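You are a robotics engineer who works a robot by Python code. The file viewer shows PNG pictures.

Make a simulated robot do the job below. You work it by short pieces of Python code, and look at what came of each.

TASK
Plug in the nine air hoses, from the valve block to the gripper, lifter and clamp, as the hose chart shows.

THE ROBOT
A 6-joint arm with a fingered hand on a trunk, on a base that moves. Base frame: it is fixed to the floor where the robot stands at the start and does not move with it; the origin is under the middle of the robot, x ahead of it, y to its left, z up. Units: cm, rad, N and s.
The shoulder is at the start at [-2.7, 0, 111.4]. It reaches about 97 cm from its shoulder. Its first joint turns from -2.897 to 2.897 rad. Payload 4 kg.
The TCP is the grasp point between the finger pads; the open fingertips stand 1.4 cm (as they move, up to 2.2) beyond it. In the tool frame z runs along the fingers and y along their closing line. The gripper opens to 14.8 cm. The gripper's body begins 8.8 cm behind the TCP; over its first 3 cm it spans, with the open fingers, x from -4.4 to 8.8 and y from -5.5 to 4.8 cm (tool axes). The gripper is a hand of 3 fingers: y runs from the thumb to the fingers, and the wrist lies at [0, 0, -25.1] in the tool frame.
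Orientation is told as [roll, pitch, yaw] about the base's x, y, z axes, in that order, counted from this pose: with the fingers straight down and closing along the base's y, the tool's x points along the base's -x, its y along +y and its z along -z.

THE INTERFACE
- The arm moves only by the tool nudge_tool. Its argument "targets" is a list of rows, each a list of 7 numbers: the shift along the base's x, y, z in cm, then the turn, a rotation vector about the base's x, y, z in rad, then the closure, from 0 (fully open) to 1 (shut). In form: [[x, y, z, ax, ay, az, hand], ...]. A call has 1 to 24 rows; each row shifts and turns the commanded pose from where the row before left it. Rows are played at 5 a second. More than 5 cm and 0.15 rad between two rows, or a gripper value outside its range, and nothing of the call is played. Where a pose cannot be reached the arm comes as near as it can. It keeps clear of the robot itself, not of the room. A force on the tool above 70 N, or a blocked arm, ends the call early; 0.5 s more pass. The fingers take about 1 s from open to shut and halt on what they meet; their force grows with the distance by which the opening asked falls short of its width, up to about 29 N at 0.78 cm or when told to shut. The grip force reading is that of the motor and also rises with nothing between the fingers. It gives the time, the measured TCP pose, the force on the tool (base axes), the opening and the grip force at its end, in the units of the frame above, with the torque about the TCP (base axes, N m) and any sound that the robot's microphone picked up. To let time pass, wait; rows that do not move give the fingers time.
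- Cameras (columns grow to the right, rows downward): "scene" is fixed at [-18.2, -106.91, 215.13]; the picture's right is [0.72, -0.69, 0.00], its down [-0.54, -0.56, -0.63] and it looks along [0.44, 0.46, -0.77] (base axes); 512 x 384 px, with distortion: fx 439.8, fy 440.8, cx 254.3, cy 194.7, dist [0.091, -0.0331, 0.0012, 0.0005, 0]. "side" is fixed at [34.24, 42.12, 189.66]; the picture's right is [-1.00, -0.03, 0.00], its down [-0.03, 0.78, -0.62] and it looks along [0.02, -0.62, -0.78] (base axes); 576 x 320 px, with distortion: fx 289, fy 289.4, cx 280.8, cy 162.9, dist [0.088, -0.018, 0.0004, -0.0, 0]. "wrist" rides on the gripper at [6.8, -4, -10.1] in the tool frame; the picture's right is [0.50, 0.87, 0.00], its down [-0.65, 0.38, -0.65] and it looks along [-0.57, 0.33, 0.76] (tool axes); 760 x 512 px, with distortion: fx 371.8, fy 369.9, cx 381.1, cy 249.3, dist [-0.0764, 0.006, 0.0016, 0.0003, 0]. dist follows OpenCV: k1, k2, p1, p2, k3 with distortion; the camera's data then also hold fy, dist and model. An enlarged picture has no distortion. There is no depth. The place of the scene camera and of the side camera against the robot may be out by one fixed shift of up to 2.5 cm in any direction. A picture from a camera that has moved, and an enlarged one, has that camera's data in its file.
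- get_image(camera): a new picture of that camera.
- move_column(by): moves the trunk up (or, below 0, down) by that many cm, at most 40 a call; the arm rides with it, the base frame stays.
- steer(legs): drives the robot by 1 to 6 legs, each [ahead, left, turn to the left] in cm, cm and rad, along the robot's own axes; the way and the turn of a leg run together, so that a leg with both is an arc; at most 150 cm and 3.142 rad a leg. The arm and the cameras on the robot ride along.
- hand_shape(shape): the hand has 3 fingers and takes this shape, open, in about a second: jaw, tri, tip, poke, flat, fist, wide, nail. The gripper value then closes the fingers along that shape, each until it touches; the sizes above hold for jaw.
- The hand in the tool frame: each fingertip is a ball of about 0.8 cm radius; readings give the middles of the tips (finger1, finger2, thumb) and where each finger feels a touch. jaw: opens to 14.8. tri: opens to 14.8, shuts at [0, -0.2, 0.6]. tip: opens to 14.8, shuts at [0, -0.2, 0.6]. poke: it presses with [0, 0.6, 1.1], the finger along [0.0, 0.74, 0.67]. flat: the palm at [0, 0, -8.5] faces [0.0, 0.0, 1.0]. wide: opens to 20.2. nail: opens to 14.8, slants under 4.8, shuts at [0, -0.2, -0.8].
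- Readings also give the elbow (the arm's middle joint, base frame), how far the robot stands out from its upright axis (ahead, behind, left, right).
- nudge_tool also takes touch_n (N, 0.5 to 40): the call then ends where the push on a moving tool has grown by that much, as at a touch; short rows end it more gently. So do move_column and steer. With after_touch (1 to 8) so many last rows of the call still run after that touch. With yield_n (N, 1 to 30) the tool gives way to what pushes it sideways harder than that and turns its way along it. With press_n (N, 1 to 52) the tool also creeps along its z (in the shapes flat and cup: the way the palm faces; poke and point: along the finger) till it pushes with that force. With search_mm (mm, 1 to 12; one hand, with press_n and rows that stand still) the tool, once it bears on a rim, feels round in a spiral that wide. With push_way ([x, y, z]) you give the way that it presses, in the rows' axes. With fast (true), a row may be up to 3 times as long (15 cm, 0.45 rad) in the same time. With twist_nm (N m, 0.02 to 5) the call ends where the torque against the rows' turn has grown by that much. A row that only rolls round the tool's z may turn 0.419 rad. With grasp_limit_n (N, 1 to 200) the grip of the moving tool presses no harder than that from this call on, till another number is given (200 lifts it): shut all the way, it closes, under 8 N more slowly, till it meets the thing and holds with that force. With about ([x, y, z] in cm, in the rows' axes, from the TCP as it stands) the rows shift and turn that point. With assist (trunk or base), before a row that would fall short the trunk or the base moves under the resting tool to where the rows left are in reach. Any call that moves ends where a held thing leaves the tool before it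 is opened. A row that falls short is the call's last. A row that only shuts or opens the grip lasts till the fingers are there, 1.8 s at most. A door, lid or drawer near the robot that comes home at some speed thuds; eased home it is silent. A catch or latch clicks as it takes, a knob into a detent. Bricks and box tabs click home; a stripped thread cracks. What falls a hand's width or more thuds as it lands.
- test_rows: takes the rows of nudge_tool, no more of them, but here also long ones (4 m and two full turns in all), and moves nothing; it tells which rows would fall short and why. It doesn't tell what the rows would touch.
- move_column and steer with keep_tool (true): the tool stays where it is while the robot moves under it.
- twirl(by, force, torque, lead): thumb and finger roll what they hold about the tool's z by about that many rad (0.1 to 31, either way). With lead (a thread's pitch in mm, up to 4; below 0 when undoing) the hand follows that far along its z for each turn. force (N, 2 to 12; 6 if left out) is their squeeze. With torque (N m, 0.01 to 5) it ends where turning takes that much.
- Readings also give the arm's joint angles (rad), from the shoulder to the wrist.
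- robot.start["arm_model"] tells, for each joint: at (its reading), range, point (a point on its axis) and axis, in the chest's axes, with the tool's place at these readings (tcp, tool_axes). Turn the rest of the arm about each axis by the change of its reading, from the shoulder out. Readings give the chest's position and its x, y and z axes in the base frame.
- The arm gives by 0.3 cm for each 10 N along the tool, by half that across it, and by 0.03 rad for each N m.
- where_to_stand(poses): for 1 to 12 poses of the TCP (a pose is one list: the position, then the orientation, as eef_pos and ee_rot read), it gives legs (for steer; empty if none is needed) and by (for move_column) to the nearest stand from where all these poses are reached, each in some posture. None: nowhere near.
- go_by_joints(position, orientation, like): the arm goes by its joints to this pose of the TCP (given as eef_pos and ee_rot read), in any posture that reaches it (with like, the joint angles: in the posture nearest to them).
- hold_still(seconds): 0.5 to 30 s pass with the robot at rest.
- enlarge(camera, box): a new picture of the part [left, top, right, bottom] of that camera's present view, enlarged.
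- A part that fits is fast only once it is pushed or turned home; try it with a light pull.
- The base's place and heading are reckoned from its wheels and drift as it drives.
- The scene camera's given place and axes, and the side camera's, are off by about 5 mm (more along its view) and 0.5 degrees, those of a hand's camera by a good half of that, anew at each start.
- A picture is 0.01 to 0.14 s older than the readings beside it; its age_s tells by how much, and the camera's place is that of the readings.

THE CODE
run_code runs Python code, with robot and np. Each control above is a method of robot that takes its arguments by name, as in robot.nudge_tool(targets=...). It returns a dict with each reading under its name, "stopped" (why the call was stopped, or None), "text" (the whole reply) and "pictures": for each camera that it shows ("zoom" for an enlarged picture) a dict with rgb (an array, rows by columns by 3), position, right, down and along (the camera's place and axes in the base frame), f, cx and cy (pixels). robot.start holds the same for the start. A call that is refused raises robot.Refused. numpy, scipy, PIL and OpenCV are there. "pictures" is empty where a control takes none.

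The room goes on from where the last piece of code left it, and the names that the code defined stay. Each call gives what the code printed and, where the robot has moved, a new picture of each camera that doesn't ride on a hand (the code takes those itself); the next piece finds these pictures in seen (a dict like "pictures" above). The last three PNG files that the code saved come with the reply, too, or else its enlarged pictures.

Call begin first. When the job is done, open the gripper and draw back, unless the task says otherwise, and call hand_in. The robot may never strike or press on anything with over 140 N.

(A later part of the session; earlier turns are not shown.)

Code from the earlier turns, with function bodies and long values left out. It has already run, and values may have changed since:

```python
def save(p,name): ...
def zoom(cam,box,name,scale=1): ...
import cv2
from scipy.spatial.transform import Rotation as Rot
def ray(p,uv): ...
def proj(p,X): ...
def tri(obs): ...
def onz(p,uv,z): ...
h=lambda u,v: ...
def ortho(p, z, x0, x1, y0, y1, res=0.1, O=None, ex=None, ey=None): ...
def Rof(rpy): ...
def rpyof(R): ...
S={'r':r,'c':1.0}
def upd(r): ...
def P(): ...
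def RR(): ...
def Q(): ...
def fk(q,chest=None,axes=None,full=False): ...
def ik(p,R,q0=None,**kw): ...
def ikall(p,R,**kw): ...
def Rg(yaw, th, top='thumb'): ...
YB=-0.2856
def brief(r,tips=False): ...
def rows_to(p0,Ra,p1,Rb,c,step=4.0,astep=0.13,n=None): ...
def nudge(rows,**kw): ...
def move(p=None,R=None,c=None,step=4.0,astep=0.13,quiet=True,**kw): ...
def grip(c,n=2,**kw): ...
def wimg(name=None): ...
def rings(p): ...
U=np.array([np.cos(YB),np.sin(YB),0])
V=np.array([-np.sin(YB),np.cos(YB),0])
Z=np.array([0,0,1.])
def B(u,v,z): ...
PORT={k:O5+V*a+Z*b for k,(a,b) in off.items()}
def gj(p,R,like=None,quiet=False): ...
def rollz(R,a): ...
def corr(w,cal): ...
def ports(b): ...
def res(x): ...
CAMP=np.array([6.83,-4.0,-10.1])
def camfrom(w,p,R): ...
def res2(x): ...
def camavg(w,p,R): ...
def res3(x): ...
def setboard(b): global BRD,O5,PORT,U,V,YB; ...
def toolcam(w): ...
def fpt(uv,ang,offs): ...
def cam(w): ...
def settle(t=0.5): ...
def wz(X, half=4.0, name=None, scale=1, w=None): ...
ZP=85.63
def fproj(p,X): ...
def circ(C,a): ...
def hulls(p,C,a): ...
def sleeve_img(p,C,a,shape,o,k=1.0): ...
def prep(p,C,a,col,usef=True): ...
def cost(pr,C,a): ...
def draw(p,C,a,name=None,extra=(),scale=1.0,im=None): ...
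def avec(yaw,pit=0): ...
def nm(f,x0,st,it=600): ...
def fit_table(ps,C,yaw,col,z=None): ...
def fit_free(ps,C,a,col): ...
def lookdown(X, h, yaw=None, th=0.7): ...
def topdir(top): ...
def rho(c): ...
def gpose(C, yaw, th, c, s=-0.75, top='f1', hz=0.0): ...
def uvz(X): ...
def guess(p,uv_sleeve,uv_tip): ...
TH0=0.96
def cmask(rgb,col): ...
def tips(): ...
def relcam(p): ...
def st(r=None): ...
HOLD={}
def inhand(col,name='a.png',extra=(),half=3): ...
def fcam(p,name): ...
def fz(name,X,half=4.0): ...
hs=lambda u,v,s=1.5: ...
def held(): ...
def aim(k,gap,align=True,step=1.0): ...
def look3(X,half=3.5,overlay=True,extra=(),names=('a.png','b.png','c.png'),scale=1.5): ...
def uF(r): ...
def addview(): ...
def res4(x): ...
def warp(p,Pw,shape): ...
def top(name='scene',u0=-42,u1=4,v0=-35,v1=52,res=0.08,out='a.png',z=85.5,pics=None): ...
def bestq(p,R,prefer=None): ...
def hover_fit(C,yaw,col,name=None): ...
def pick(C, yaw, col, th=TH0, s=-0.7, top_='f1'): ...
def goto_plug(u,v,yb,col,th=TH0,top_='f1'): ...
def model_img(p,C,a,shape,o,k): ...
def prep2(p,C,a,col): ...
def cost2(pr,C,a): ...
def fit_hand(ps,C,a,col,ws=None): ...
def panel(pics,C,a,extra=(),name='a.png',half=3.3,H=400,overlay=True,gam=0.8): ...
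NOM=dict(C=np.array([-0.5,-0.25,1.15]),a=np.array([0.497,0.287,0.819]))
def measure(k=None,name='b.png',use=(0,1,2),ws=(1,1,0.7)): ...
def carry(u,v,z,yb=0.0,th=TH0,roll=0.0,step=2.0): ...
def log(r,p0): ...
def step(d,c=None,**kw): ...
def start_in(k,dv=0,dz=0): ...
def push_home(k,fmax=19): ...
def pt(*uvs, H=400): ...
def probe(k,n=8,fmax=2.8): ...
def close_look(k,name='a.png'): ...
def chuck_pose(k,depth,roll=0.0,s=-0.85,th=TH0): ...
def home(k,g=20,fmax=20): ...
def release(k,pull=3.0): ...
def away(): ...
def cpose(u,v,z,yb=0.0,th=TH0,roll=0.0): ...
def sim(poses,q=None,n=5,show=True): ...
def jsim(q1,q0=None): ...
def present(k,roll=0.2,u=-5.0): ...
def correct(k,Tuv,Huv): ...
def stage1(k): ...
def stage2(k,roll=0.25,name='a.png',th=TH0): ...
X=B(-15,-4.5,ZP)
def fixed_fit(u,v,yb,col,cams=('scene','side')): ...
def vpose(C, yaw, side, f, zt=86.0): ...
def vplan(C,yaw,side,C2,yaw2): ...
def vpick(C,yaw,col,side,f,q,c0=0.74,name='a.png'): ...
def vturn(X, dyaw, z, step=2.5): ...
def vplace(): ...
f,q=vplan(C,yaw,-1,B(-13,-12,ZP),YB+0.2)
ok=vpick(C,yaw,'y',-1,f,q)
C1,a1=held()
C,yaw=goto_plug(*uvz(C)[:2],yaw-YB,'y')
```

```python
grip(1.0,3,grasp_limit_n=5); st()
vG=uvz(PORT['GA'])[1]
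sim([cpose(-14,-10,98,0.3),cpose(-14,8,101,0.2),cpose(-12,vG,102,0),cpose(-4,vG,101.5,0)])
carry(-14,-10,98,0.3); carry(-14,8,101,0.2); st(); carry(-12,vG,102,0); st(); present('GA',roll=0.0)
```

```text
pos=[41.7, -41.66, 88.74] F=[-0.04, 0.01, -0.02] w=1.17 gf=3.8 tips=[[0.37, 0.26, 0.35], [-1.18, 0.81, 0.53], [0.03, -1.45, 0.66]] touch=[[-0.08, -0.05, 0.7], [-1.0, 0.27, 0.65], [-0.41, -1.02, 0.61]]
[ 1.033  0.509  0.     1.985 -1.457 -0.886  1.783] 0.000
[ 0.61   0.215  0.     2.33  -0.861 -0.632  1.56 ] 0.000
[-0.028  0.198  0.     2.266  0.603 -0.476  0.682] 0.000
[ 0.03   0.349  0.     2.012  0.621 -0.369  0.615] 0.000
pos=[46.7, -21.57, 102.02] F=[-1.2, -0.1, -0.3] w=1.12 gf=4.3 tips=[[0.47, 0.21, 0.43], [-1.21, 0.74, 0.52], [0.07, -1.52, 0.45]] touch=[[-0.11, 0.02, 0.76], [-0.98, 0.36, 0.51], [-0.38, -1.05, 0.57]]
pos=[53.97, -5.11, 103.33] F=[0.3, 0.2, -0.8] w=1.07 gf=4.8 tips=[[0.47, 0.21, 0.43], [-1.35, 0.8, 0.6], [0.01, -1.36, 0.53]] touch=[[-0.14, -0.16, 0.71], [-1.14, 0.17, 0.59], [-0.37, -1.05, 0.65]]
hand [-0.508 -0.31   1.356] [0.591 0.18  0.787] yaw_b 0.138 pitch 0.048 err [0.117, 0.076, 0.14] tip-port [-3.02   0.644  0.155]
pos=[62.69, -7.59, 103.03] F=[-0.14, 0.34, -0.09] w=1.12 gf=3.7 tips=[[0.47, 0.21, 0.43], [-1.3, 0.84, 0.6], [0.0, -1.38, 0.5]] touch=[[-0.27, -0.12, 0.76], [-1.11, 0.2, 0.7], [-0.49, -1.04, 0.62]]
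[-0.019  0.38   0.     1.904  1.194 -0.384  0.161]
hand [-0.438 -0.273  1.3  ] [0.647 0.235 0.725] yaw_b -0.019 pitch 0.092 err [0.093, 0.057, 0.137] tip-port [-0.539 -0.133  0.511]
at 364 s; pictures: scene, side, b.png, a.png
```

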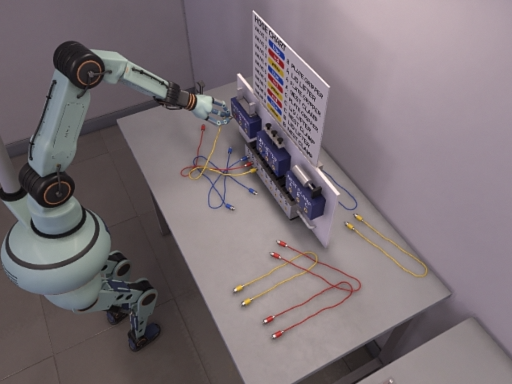

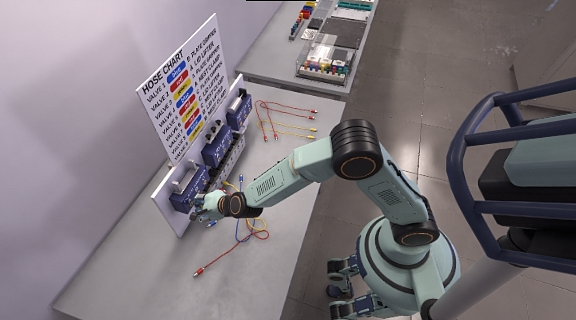

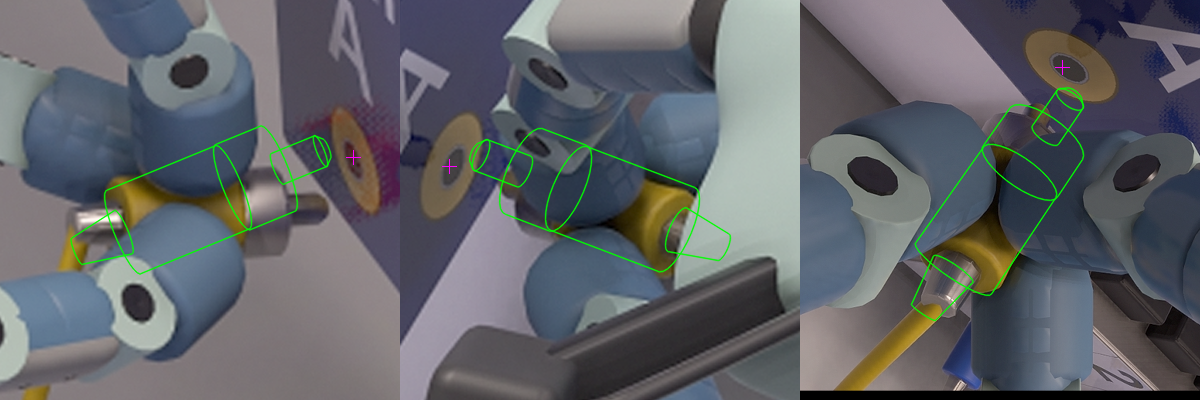

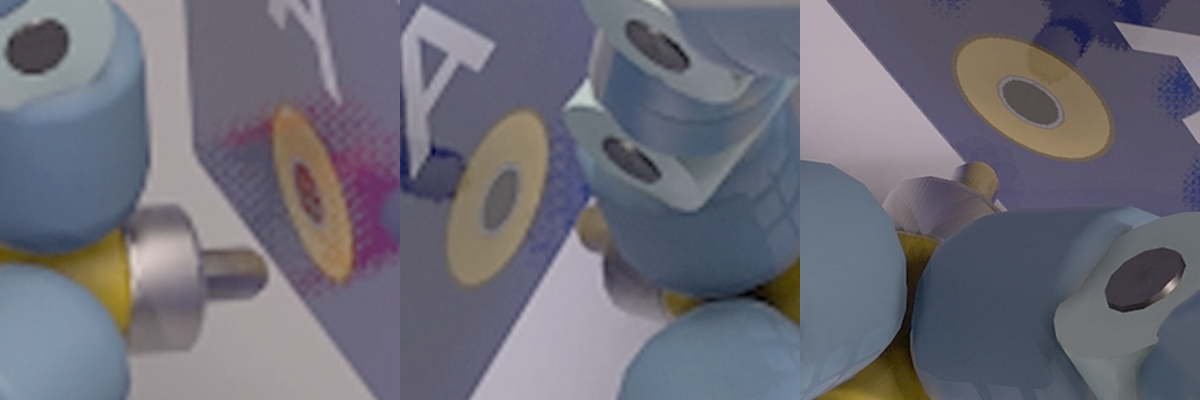

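```python
T,e1=pt((268,275),(580,222),(972,165))
C,a=held(); panel(HOLD['pics'],C,a,name='b.png')
E,e2=pt((72,220),None,(938,300)); print(e1,e2,np.linalg.norm(T-E))
a=(T-E)/np.linalg.norm(T-E); C=T-a*2.31; print('yaw_b %.3f pitch %.3f'%(np.arctan2(a@V,a@U),np.arcsin(a[2])),uvz(T)-uvz(PORT['GA']))
HOLD['C']=RR().T@(C-P()); HOLD['a']=RR().T@a; print(HOLD['C'],HOLD['a'])
OPT={'stub':False}
def model_img(p,C,a,shape,o,k):
    hl=hulls(p,C,a); im=np.zeros(shape,np.uint8); s_cam=(p['position']-C)@a
    f=lambda h:np.round((h-o)*k*16).astype(np.int32)
    E=circ(C,a); stub=cv2.convexHull(fproj(p,np.vstack([C-a*2.25+E*.19,C-a*3.3+E*.19])).astype(np.float32))[:,0]
    seq=[(stub,255,-2.25),(hl['ferr'],0,-1.41),(hl['sleeve'],255,0.6),(hl['collar'],0,1.41)]
    n=next((i for i,x in enumerate(seq) if s_cam<x[2]),3)
    order=list(range(0,n))+list(range(3,n,-1))+[n]
    for i in order:
        if i==0 and not OPT['stub']: continue
        cv2.fillConvexPoly(im,f(seq[i][0]),seq[i][1],cv2.LINE_AA,4)
    return im
_prep2=prep2
def prep2(p,C,a,col):
    pr=_prep2(p,C,a,col)
    if not OPT['stub']:
        E=circ(C,a); reg=cv2.convexHull(fproj(p,np.vstack([C-a*1.6+E*1.15,C+a*1.4+E*1.15])).astype(np.float32))[:,0]
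        m=np.zeros(pr['wt'].shape,np.uint8); cv2.fillConvexPoly(m,np.round((reg-pr['o'])*pr['k']).astype(np.int32),1); pr['wt']=pr['wt']*m
    return pr
C2,a2,e=fit_hand(HOLD['pics'],C,a,'y'); print(uvz(C2+a2*2.31)-uvz(PORT['GA']),'yaw_b %.3f pitch %.3f'%(np.arctan2(a2@V,a2@U),np.arcsin(a2[2])),e)
step(-U*1.5); aim('GA',2.0); aim('GA',0.55,False,0.5); settle(); st(); print(Q()); close_look('GA')
```

```text
[0.03, 0.03, 0.05] [0.05, 0.05] 4.544978544574526
yaw_b -0.112 pitch -0.264 [-0.611 -0.316 -0.62 ]
[-0.636 -0.418  1.5  ] [0.347 0.167 0.923]
[-0.613 -0.328  0.008] yaw_b -0.097 pitch -0.087 [0.008, 0.045, 0.099]
pos=[62.22, -7.44, 102.93] F=[-0.05, 0.1, 0.22] w=1.07 gf=3.5 tips=[[0.24, 0.12, 0.41], [-1.3, 0.84, 0.6], [-0.05, -1.42, 0.57]] touch=[[-0.28, -0.04, 0.7], [-1.09, 0.29, 0.69], [-0.39, -0.95, 0.6]]
[ 0.009  0.417  0.     2.084  0.436 -0.709  0.848]
hand [-0.62  -0.438  1.426] [0.466 0.14  0.873] yaw_b 0.082 pitch 0.104 err [0.016, 0.044, 0.126] tip-port [-0.721  0.258  0.399]
at 368 s; pictures: scene, side, b.png, a.png
```

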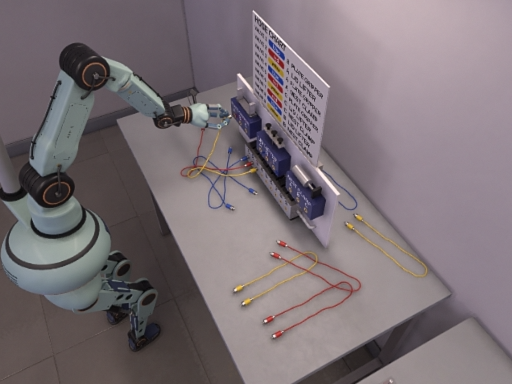

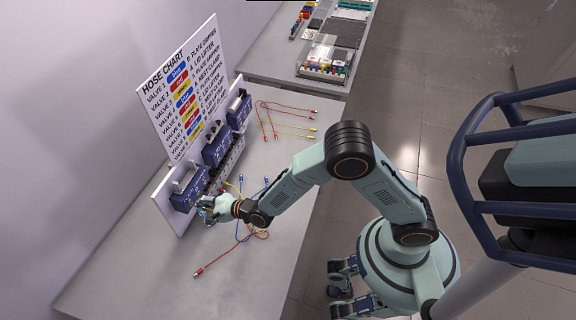

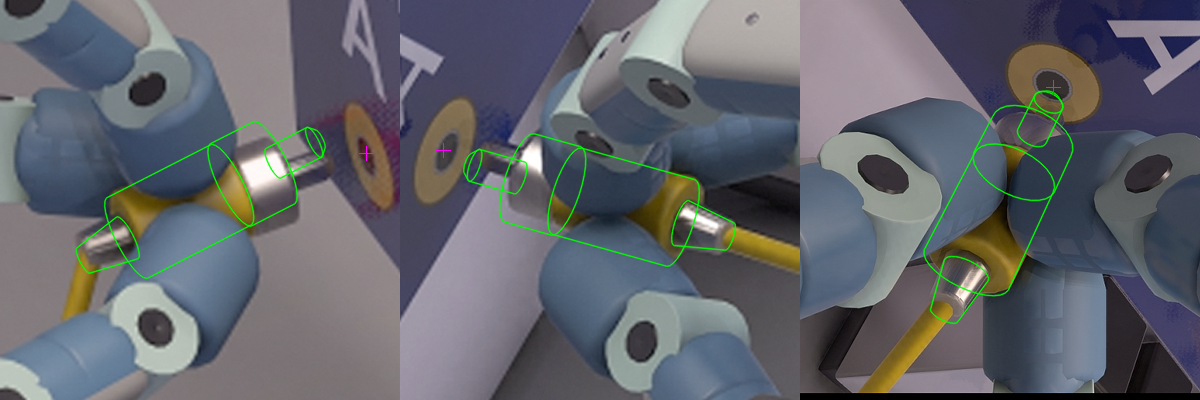

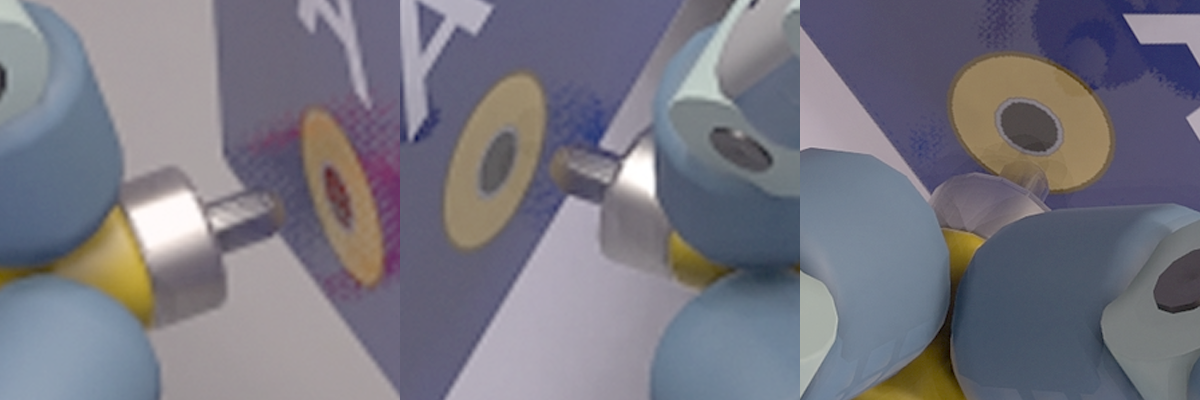

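```python
def stage1(k):
    p0=P().copy(); HOLD['p0']=p0
    for i in range(8):
        r=step(U*0.17)
        if uF(r)[0]<-2.6 or r['stopped']: break
    log(r,p0); measure(k); C,a=held(); d=uvz(C+a*2.31)-uvz(PORT[k])
    if d[0]<0.12 or np.hypot(d[1],d[2])>0.5: 
        print('not in'); panel(HOLD['pics'],C+a*1.6,a,name='a.png',half=2.0,overlay=False,gam=0.6); return False
    return stage1b(k)
def stage1b(k):
    r=step(-Z*0.05,1.0,grasp_limit_n=10)
    for i in range(5):
        r=step(U*0.15-Z*0.02)
        if uF(r)[0]<-6.3 or r['stopped']: break
    log(r,HOLD['p0']); return True
correct('GA',[(282,210),(553,166)],[(339,196),(498,161)])
if stage1('GA'): print(stage2('GA',roll=0.0,th=1.15))
```

```text
tip-hole [-0.644 -0.061  0.139] [0.01, 0.01] [0.02, 0.02] hole-port [-0.021 -0.03  -0.041] fit [-0.721  0.258  0.399]
 d [0.692 0.062 0.08 ] F [-3.4  0.1  0.3] gf 4.8 w 0.98 TTT  
hand [-0.594 -0.481  1.252] [0.482 0.158 0.862] yaw_b 0.078 pitch 0.129 err [0.014, 0.071, 0.132] tip-port [0.156 0.38  0.394]
not in
at 373 s; pictures: scene, side, b.png, a.png
```

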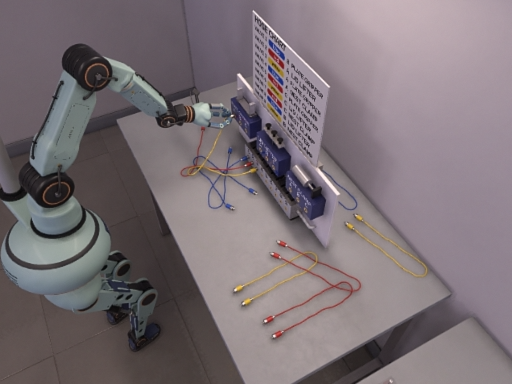

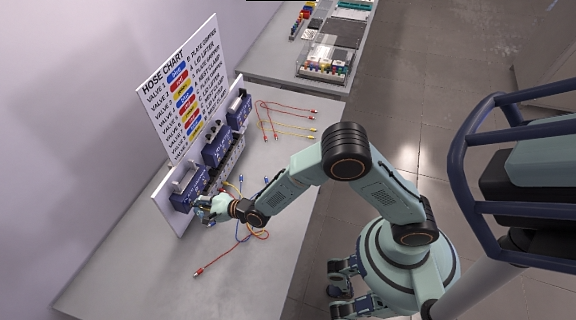

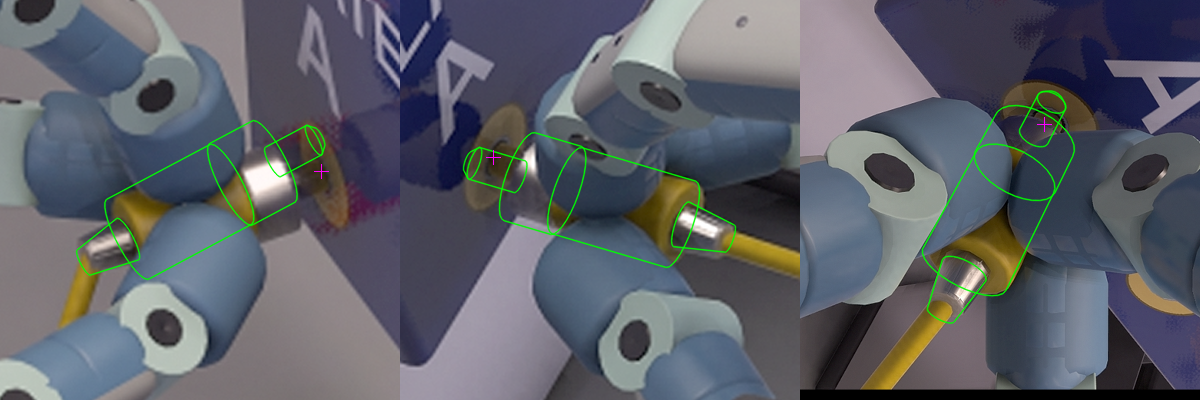

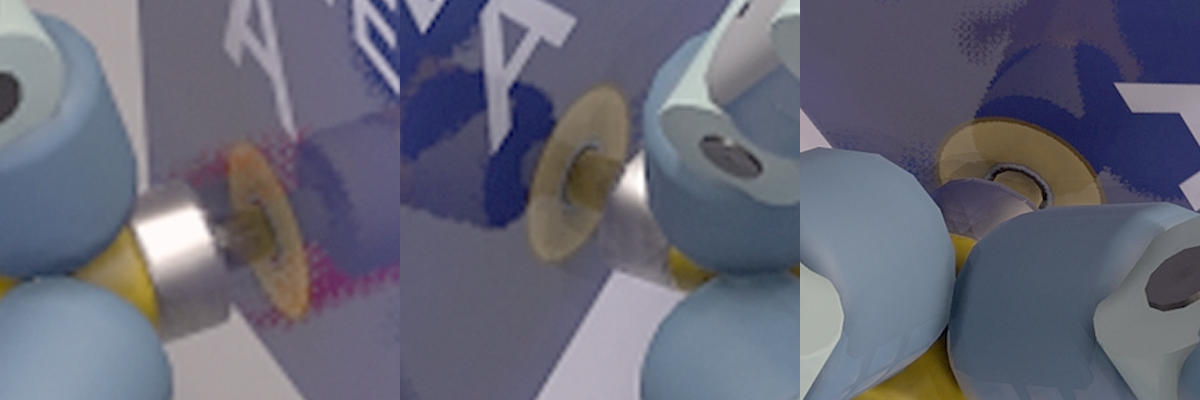

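```python
stage1b('GA'); print(stage2('GA',roll=0.0,th=1.15))
```

```text
d [ 1.717  0.192 -0.13 ] F [0.1 0.3 0.4] gf 10.2 w 0.0   
 d [ 1.711  0.18  -0.14 ] F [-0.4 -0.4 -0. ] gf 10.3 w 0.0   
 d [ 1.228  0.014 -0.07 ] F [-0.1 -0.3  0. ] gf 0.0 w 2.56   
loose [ 1.356 -7.101 -8.647] yaw_b -1.160 pitch 0.784 [0.0, 0.0, 0.0]
check
False
at 381 s; pictures: scene, side, a.png
```

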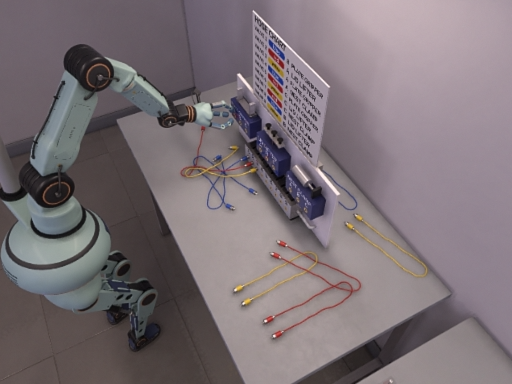

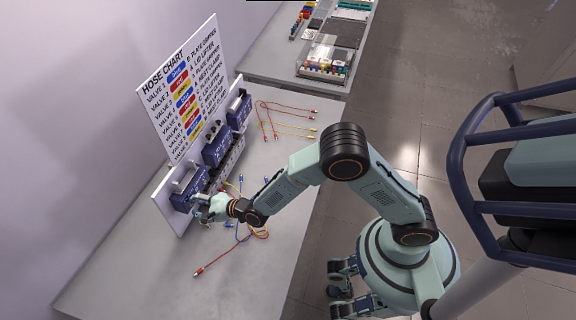

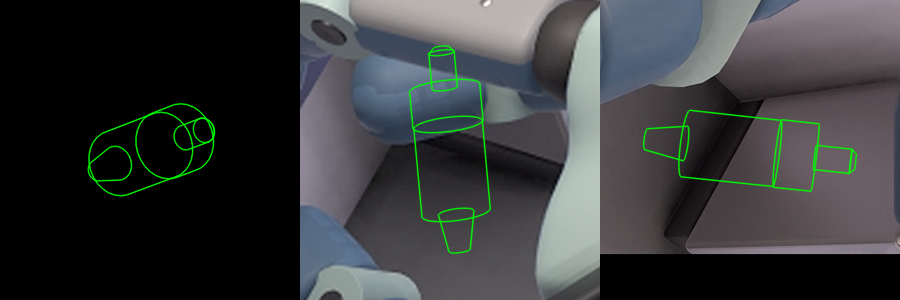

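```python
MISHAPS=['yellow plug (V3 hose) squeezed out of the fingers at gripper port A, fell ~16 cm on the table','top finger pressed on valve block with 21 N at V2']
move(P()-U*5+Z*2); away(); top('scene',-36,4,-12,50,0.06,'a.png'); top('side',-36,4,-12,50,0.06,'b.png')
```

```text
at 385 s; pictures: scene, side, a.png, b.png
```

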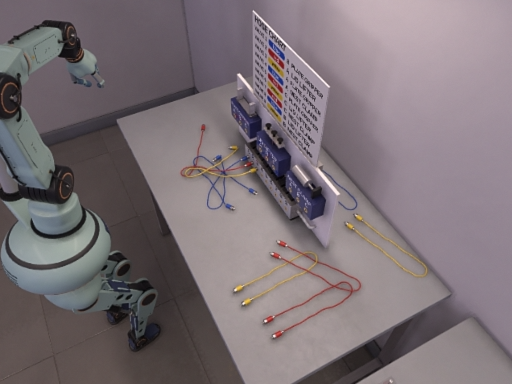

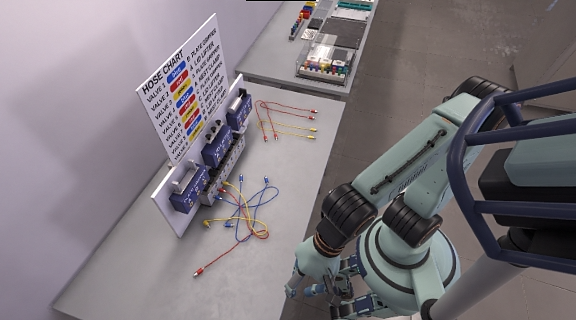

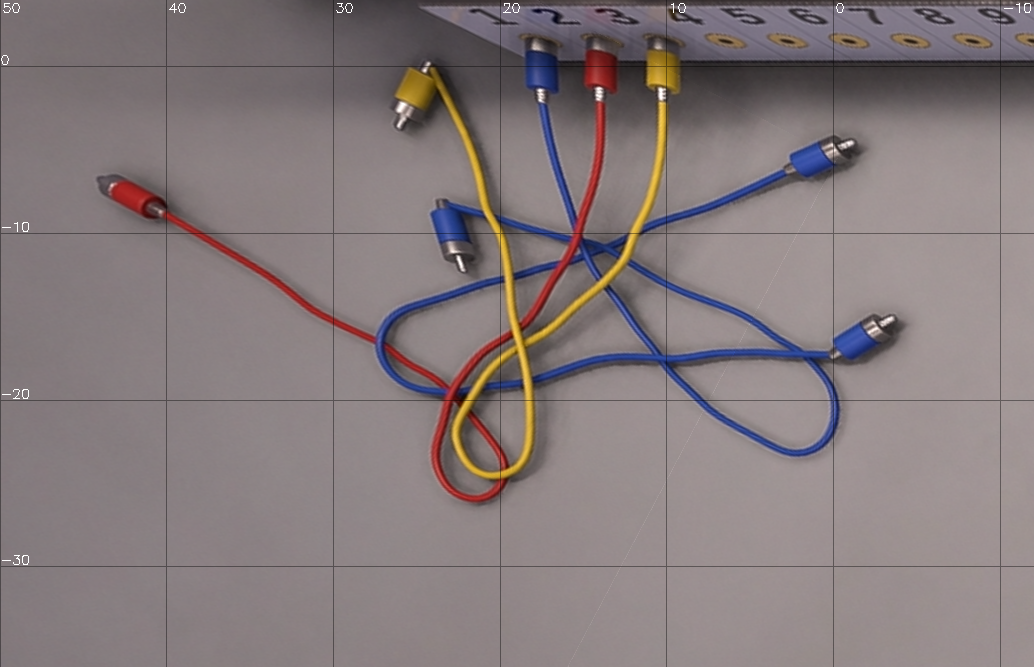

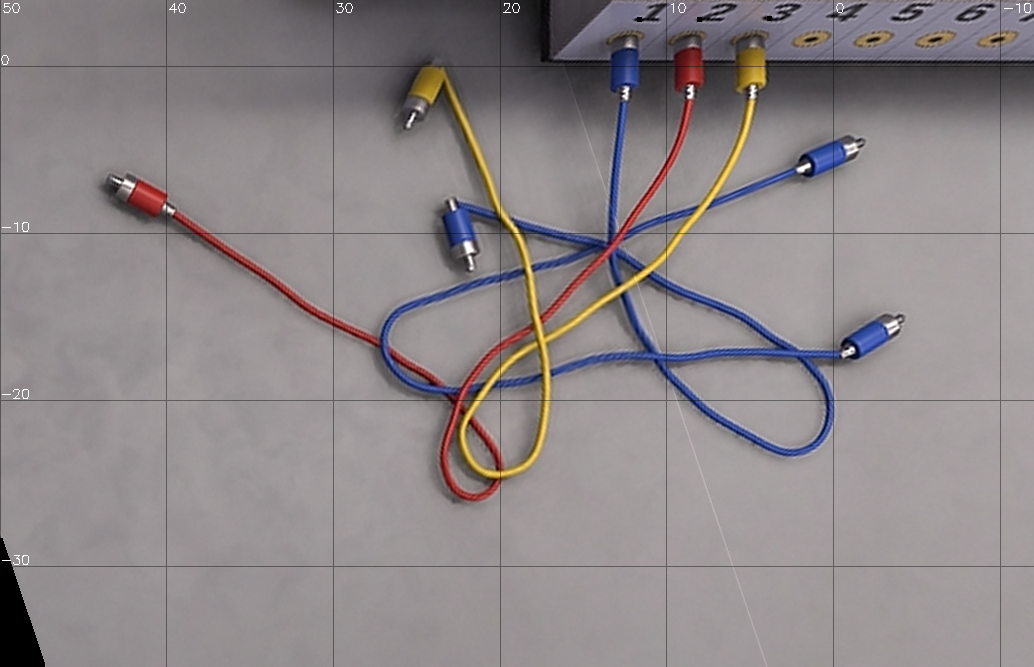

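```python
def pinch_close():
    for c in (0.84,0.862,0.885,0.91):
        r=nudge([[0,0,0,0,0,0,c]]*4,press_n=5,push_way=[0,0,-1],grasp_limit_n=4.5)
    if r['finger_force']<2.0:
        st(); r=nudge([[0,0,0,0,0,0,0.932]]*4,press_n=5,push_way=[0,0,-1],grasp_limit_n=3.5)
    st()
def pick(C,yaw,col,th=TH0,s=-0.7,top_='f1',rev=False):
    ya=yaw+np.pi*rev
    p,R=gpose(C,ya,th,0.74,top=top_); move(p+Z*2.4-avec(ya)*1.5,R,c=0.68,step=2)
    C,yaw,e=hover_fit(C,yaw,col,'a.png'); ya=yaw+np.pi*rev
    if e>0.25: print('bad fit'); return None
    p,R=gpose(C,ya,th,0.84,s=s,hz=0.3,top=top_)
    move(p+Z*1.3,R,c=0.76,step=1.5); grip(0.815)
    r=nudge(rows_to(P(),RR(),p-Z*0.6,R,0.815,step=0.25),touch_n=2.5); z0=tips()[:,2]
    print('touch at tips z',z0,r.get('touch'))
    if np.sort(z0)[0]>86.2 or not r['stopped']: print('odd touch'); return None
    pinch_close(); print(tips()[:,2])
    HOLD['C']=RR().T@(C-P()); HOLD['a']=RR().T@avec(yaw); HOLD['col']=col; HOLD['z']=P()[2]
    r=move(P()+Z*2.0,step=0.5); settle(); st()
    return C,yaw
_move=move
def move(p=None,R=None,c=None,step=4.0,astep=0.13,quiet=True,**kw):
    p=P() if p is None else np.array(p,float); R=RR() if R is None else R; c=S['c'] if c is None else c
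    r=nudge(rows_to(P(),RR(),p,R,c,step,astep),**kw)
    if r['stopped']: print('STOP',r['stopped'][:90],uvz(P()),uF(r))
    elif not quiet: brief(r)
    if 'heard' in r: print('heard',r['heard'])
    return r
C,yaw=fixed_fit(-1.8,24.8,2.65,'y')
p,R=gpose(C,yaw+np.pi,0.7,0.74); q=bestq(p,R); print(q)
ph=p+Z*8-U*9; qh,e=ik(ph,R,q); gj(ph,R,like=qh,quiet=True); move(p+Z*3.5-U*3,R,c=0.62)
C,yaw,e=hover_fit(C,yaw,'y')
print(pick(C,yaw,'y',th=0.7,s=-0.1,rev=True)); wz(held()[0],4,'b.png');
```

```text
fixed fit [-1.788 24.763 85.63 ] yaw_b 2.67 err 0.26
[-0.038  0.757  0.     1.607  1.763 -0.496 -0.076]
plug uvz [-1.629 24.67  85.63 ] yaw_b 2.69 err 0.110
plug uvz [-1.602 24.651 85.63 ] yaw_b 2.69 err 0.095
touch at tips z [88.114 86.059 86.027] None
pos=[64.48, -9.27, 86.9] F=[0.68, 1.21, 4.59] w=1.45 gf=4.5 tips=[[0.93, 0.57, 0.27], [-1.23, 0.97, 0.59], [0.08, -1.39, 0.42]] touch=[[0.62, 0.4, 1.03], [-0.98, 0.4, 0.65], [-0.42, -1.24, 0.94]]
[87.398 86.065 86.184]
pos=[64.55, -9.24, 88.8] F=[0.08, 0.14, -0.33] w=1.4 gf=0.7 tips=[[1.18, 0.71, 0.52], [-1.18, 0.92, 0.61], [0.0, -1.47, 0.62]] touch=[None, [-1.0, 0.37, 0.68], [-0.46, -1.01, 0.64]]
(array([64.221, -9.249, 85.63 ]), np.float64(2.3989941079218515))
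at 400 s; pictures: scene, side, a.png, b.png
```

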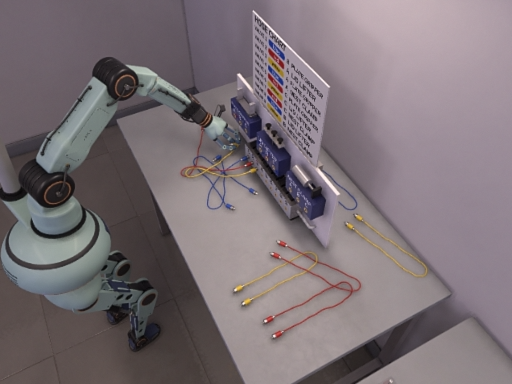

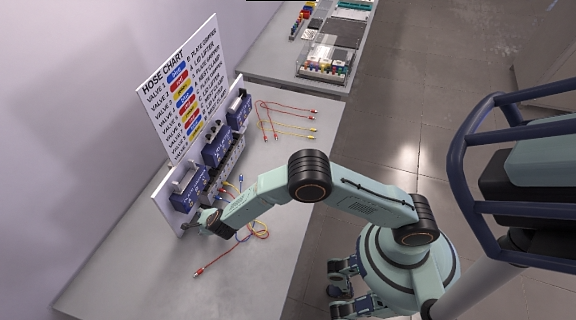

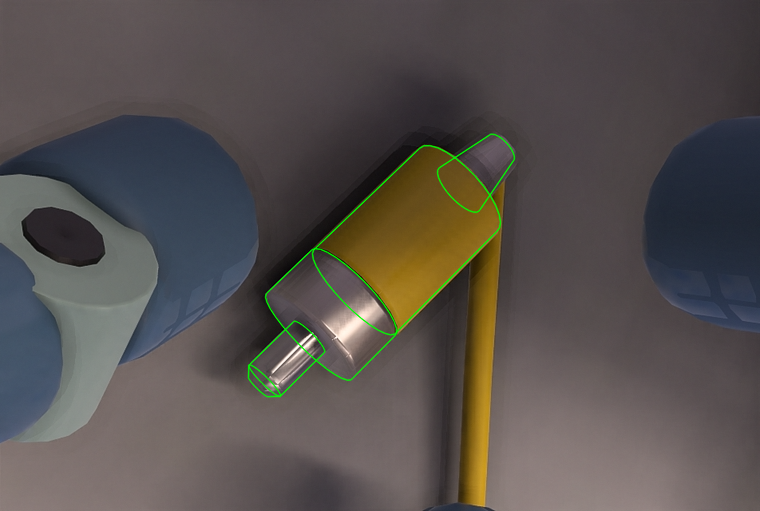

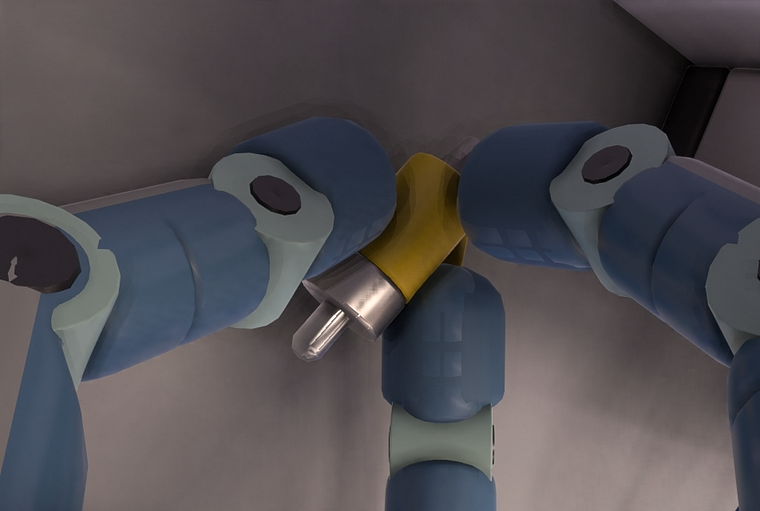

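```python
def tplace(u,v):
    X=B(u,v,0); p=X-RR()@HOLD['C']; p[2]=HOLD['z']+1.5; move(p,step=1.2); p[2]=HOLD['z']-0.3
    r=nudge(rows_to(P(),RR(),p,RR(),S['c'],step=0.25),touch_n=1.5); st()
    C,a=held(); grip(0.83,1); move(P()+Z*1.0,c=0.8); move(P()+Z*3,c=0.7,step=1.5); C[2]=ZP; return C,np.arctan2(a[1],a[0])
C,yaw=tplace(-8.5,31.5); C,yaw,e=hover_fit(C,yaw,'y','c.png')
move(P()+Z*9-U*5)
f,q=vplan(C,yaw,1,B(-7.5,32,ZP),YB+0.3)
p,R=vpose(C,yaw,1,f); print('camera at',uvz(p+R@CAMP),uvz(p+Rot.from_rotvec(Z*(0.3-(yaw-YB))).as_matrix()@R@CAMP))
f2,q2=vplan(C,yaw,-1,B(-7.5,32,ZP),YB+0.3)
p,R=vpose(C,yaw,-1,f2); print('camera at',uvz(p+R@CAMP),uvz(p+Rot.from_rotvec(Z*(0.3-(yaw-YB))).as_matrix()@R@CAMP))
```

```text
pos=[59.86, -0.6, 87.08] F=[-0.1, 0.1, 0.1] w=1.28 gf=0.9 tips=[[1.18, 0.71, 0.52], [-1.31, 0.94, 0.59], [0.04, -1.61, 0.72]] touch=[None, [-0.95, 0.3, 0.67], [-0.46, -1.21, 1.0]] STOP stopped in row 7: the force on the tool changed by as much as was aske
plug uvz [-8.297 31.415 85.63 ] yaw_b 2.72 err 0.023
plan (np.float64(1.5457899747740331), 'thumb', array([ 0.01 ,  0.736,  0.   ,  1.234,  0.002,  1.029, -0.866]), np.float64(1.5457899747740331))
camera at [-15.995  30.958  96.7  ] [-2.782 37.638 96.7  ]
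plan (np.float64(1.924667599058887), 'f2', array([ 0.02 ,  0.721,  0.   ,  1.264,  0.003,  1.014, -1.925]), np.float64(0.5098249168331365))
camera at [-11.678  23.797  96.7  ] [-10.856  38.579  96.7  ]
at 409 s; pictures: scene, side, c.png
```

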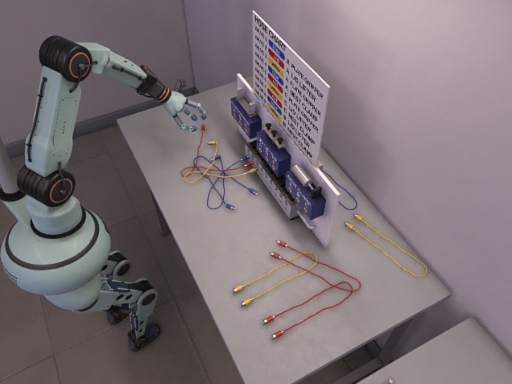

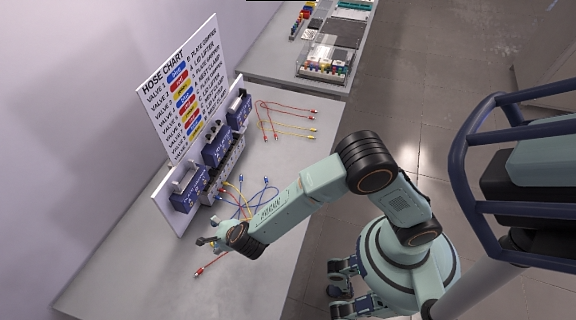

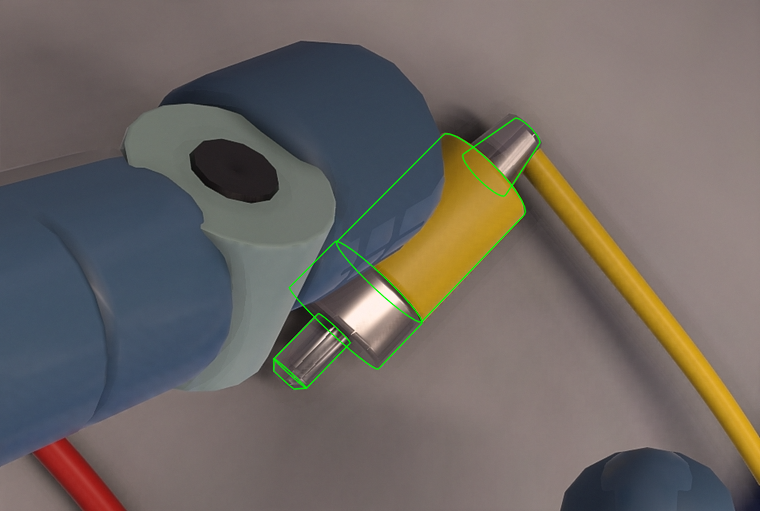

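```python
def turn_plug(C,yaw,col,side,u2,v2,yb2,dyaw=None,z=89.0,fq=None):
    dyaw=(YB+yb2-yaw) if dyaw is None else dyaw
    f,q=vplan(C,yaw,side,B(u2,v2,ZP),yaw+dyaw) if fq is None else fq
    ok=vpick(C,yaw,col,side,f,q)
    if not ok: print('no hold'); return None
    a=held()[1]; dyaw+=((yaw-np.arctan2(a[1],a[0]))+np.pi)%(2*np.pi)-np.pi
    if z>90: move(P()+Z*(z-P()[2]),step=1.5)
    vturn(B(u2,v2,ZP),dyaw,z); st()
    if S['r']['gripper_width']<0.8: print('lost'); return None
    C,yaw=vplace(); C,yaw,e=hover_fit(C,yaw,col,'c.png'); return C,yaw
C,yaw=turn_plug(C,yaw,'y',-1,-7.0,32.8,0.3)
move(P()+Z*8-U*4)
C,yaw=goto_plug(*uvz(C)[:2],yaw-YB,'y')
pick(C,yaw,'y'); HOLD.update(C=NOM['C'].copy(),a=NOM['a'].copy()); measure(); print(Q())
```

```text
plan (np.float64(1.924667599058887), 'f2', array([ 0.02 ,  0.721,  0.   ,  1.264,  0.003,  1.014, -1.925]), np.float64(0.5191213508113954))
plug uvz [-8.275 31.637 85.63 ] yaw_b 2.72 err 0.028
touch [86.094 86.223 86.123] None
pos=[59.37, -0.76, 86.58] F=[-0.01, 0.12, 3.0] w=1.37 gf=5.9 tips=[[1.0, 0.38, 0.48], [-1.5, 0.95, 0.58], [0.03, -1.21, 0.56]] touch=[[0.44, 0.49, 0.13], [-1.11, 0.58, 0.47], [-0.42, -0.78, 0.6]]
pos=[59.3, -0.72, 88.83] F=[0.1, -0.22, -0.06] w=1.37 gf=4.6 tips=[[0.84, 0.34, 0.42], [-1.5, 0.95, 0.58], [-0.01, -1.26, 0.49]] touch=[[0.44, 0.48, 0.13], [-1.08, 0.43, 0.53], [-0.43, -0.83, 0.66]]
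pos=[61.57, 0.55, 89.1] F=[-1.1, 0.1, -0.3] w=1.38 gf=4.2 tips=[[0.88, 0.37, 0.53], [-1.5, 0.95, 0.58], [-0.01, -1.26, 0.49]] touch=[[0.43, 0.5, 0.17], [-1.19, 0.52, 0.46], [-0.41, -0.85, 0.67]]
down -0.010000000000005116
plug uvz [-6.006 32.226 85.63 ] yaw_b 0.33 err 0.038
q [ 0.036  0.697  0.     2.01  -0.101 -0.67   1.089]
plug uvz [-5.895 32.144 85.63 ] yaw_b 0.32 err 0.041
plug uvz [-5.743 32.213 85.63 ] yaw_b 0.33 err 0.043
touch at tips z [88.676 86.047 85.959] [None, None, [-0.52, -2.27, 1.5]]
pos=[61.58, -0.88, 86.78] F=[-0.51, 1.53, 4.73] w=1.85 gf=4.3 tips=[[0.87, 0.58, 0.32], [-1.3, 0.89, 0.49], [-0.01, -1.56, 0.46]] touch=[None, [-1.0, 0.28, 0.48], [-0.43, -1.28, 0.97]]
[87.454 85.938 85.873]
pos=[61.52, -0.89, 88.49] F=[0.04, -0.49, -0.3] w=1.83 gf=3.1 tips=[[1.08, 0.62, 0.34], [-1.43, 0.78, 0.48], [-0.02, -1.59, 0.52]] touch=[None, [-1.09, 0.2, 0.58], [-0.34, -1.18, 0.65]]
hand [-0.487 -0.263  1.049] [0.528 0.308 0.792] yaw_b 0.328 pitch 0.047 err [0.051, 0.019, 0.106] tip-port None
[ 0.04   0.663  0.     2.028 -0.112 -0.656  1.096]
at 452 s; pictures: scene, side, c.png, a.png, b.png
```

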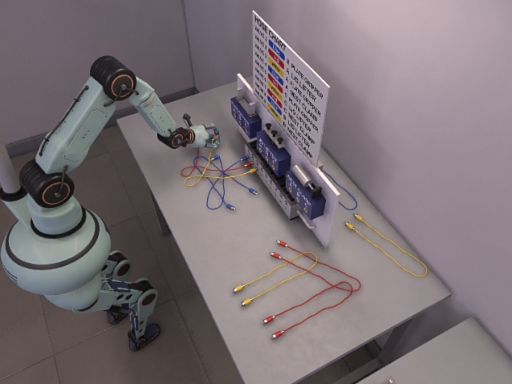

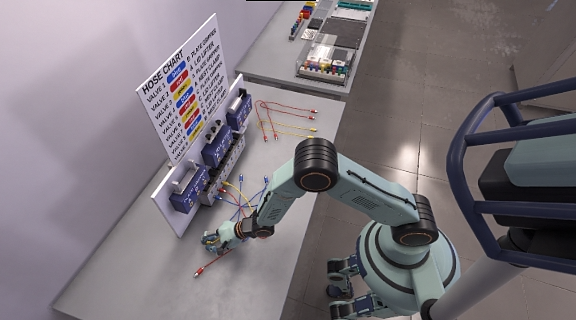

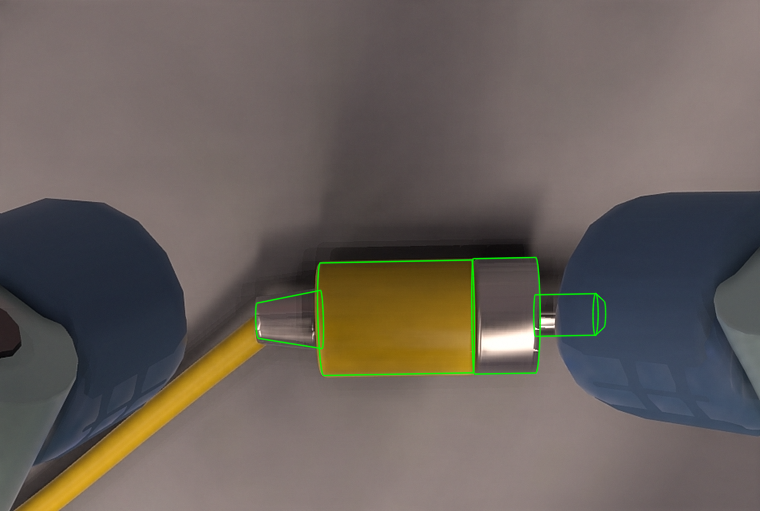

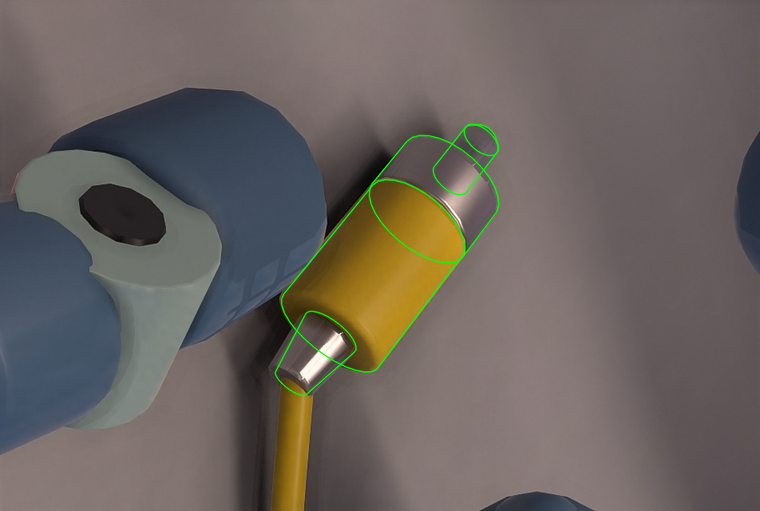

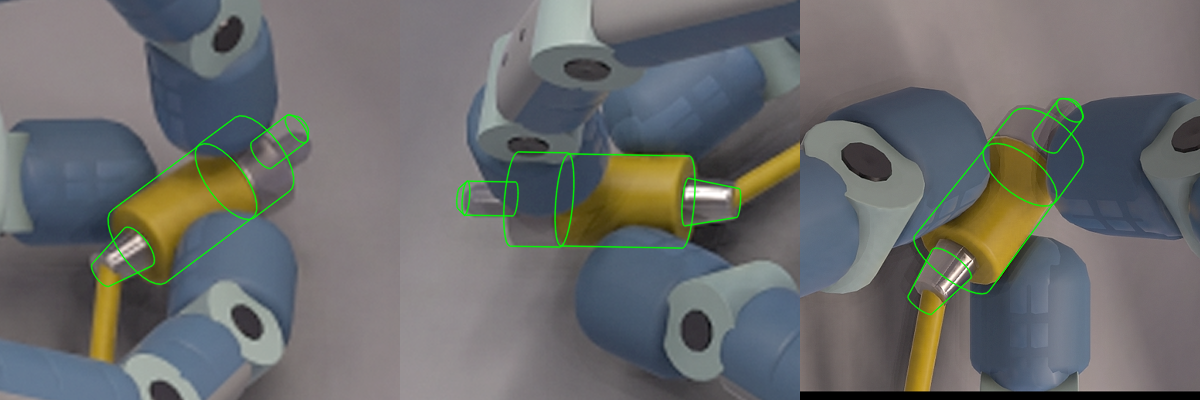

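```python
carry(-9,31,94,0.2); carry(-9,vG,101,0); present('GA',roll=0.0)
```

```text
hand [-0.486 -0.204  1.291] [0.468 0.307 0.829] yaw_b -0.035 pitch -0.010 err [0.022, 0.032, 0.041] tip-port [-2.725 -0.167  0.215]
pos=[62.63, -7.67, 102.73] F=[-0.56, -0.31, -0.07] w=1.84 gf=2.9 tips=[[1.08, 0.62, 0.34], [-1.43, 0.78, 0.48], [-0.02, -1.59, 0.52]] touch=[None, [-1.05, 0.28, 0.58], [-0.38, -1.1, 0.63]]
[ 0.052  0.368  0.     1.99   0.489 -0.363  0.705]
hand [-0.452 -0.27   1.087] [0.53  0.316 0.787] yaw_b 0.025 pitch 0.070 err [0.029, 0.045, 0.08] tip-port [-0.672 -0.013  0.318]
at 459 s; pictures: scene, side, b.png, a.png
```

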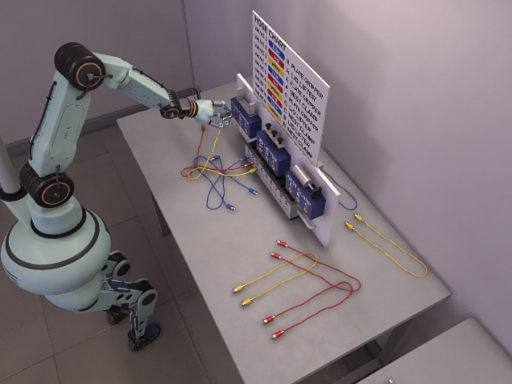

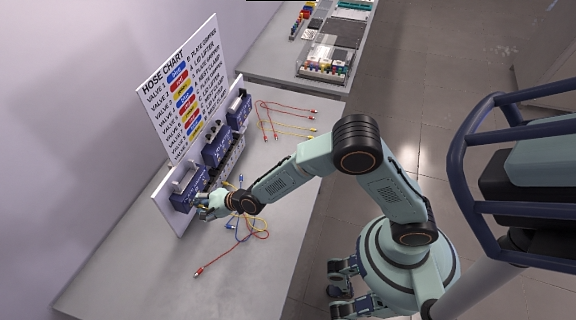

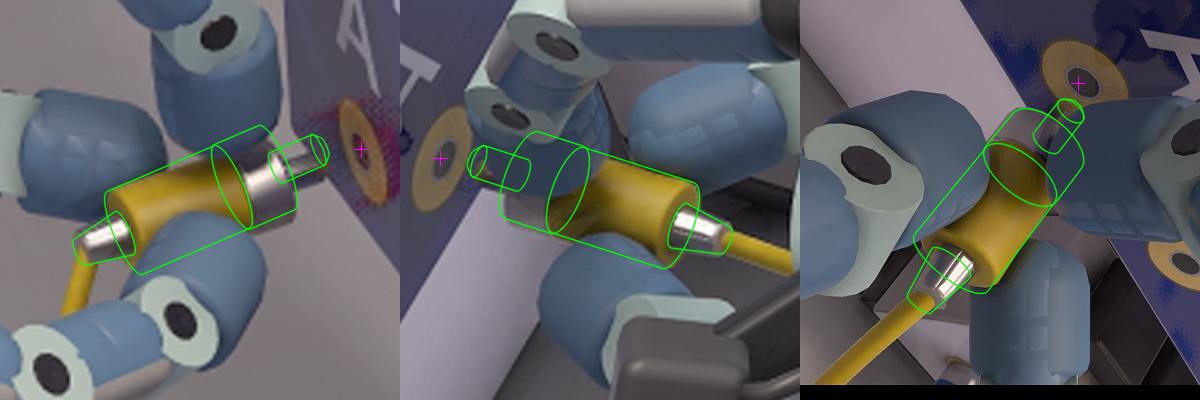

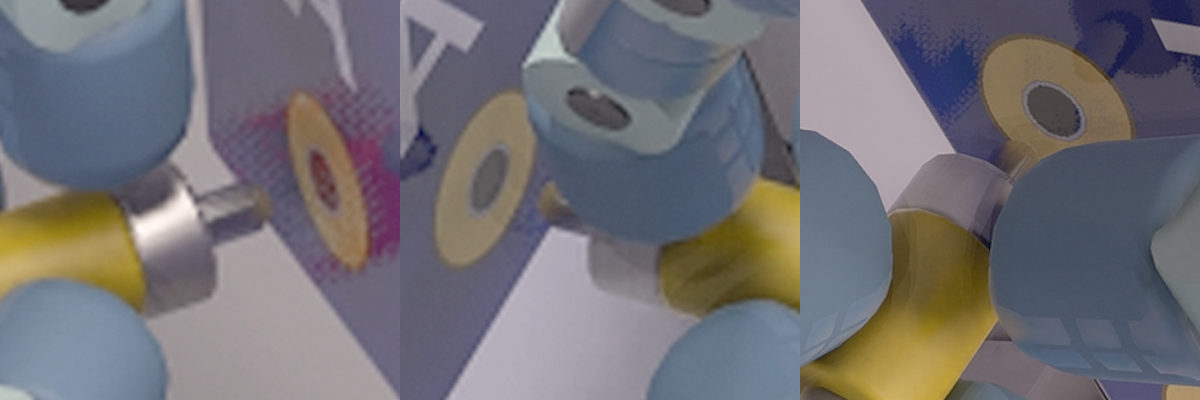

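```python
def stage1(k):
    p0=P().copy(); HOLD['p0']=p0
    for i in range(7):
        r=step(U*0.17)
        if uF(r)[0]<-2.6 or r['stopped']: break
    log(r,p0); measure(k); C,a=held(); d=uvz(C+a*2.31)-uvz(PORT[k])
    if d[0]<0.12 or np.hypot(d[1],d[2])>0.55: 
        print('not in'); panel(HOLD['pics'],C+a*1.6,a,name='a.png',half=2.0,overlay=False,gam=0.6); return False
    return stage1b(k)
def stage1b(k,g=7,F=5.5):
    r=step(-Z*0.03,grasp_limit_n=g)
    for i in range(5):
        r=step(U*0.13-Z*0.02); log(r,HOLD['p0'])
        if uF(r)[0]<-F or r['stopped'] or uF(r)[0]>-2: break
    measure(k); C,a=held(); panel(HOLD['pics'],C+a*1.6,a,name='a.png',half=2.0,overlay=False,gam=0.6)
    d=uvz(C+a*2.31)-uvz(PORT[k]); return d[0]>0.3 and uF(r)[0]<-3.5
correct('GA',[(269,206),(542,201)],[(325,179),(488,178)])
print(stage1('GA')); st()
```

```text
tip-hole [-0.609  0.017 -0.106] [0.01, 0.01] [0.02, 0.02] hole-port [-0.013 -0.028 -0.036] fit [-0.672 -0.013  0.318]
 d [0.733 0.063 0.1  ] F [-4.  -0.3  0.3] gf 4.9 w 1.53 -TT  
hand [-0.544 -0.207  1.018] [0.56  0.282 0.779] yaw_b 0.070 pitch 0.083 err [0.023, 0.098, 0.157] tip-port [0.234 0.087 0.377]
 d [ 0.878 -0.039  0.04 ] F [-3.6 -0.6  0.2] gf 7.2 w 1.6 -TT  
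 d [ 0.847  0.066 -0.07 ] F [-4.9 -0.5  0.3] gf 7.8 w 1.55 TTT  
 d [ 0.98  -0.029 -0.01 ] F [-6.6 -0.5  0.1] gf 7.0 w 1.54 TTT  
hand [-0.458 -0.234  0.816] [0.532 0.319 0.785] yaw_b 0.024 pitch 0.071 err [0.016, 0.039, 0.099] tip-port [ 0.35  -0.05   0.403]
True
pos=[63.82, -8.02, 102.65] F=[-6.48, 1.39, 0.12] w=1.54 gf=7.0 tips=[[0.46, 0.28, 0.1], [-1.28, 0.78, 0.59], [0.03, -1.37, 0.45]] touch=[[-0.16, -0.05, 0.56], [-0.98, 0.34, 0.62], [-0.41, -1.01, 0.52]]
at 467 s; pictures: scene, side, b.png, a.png
```

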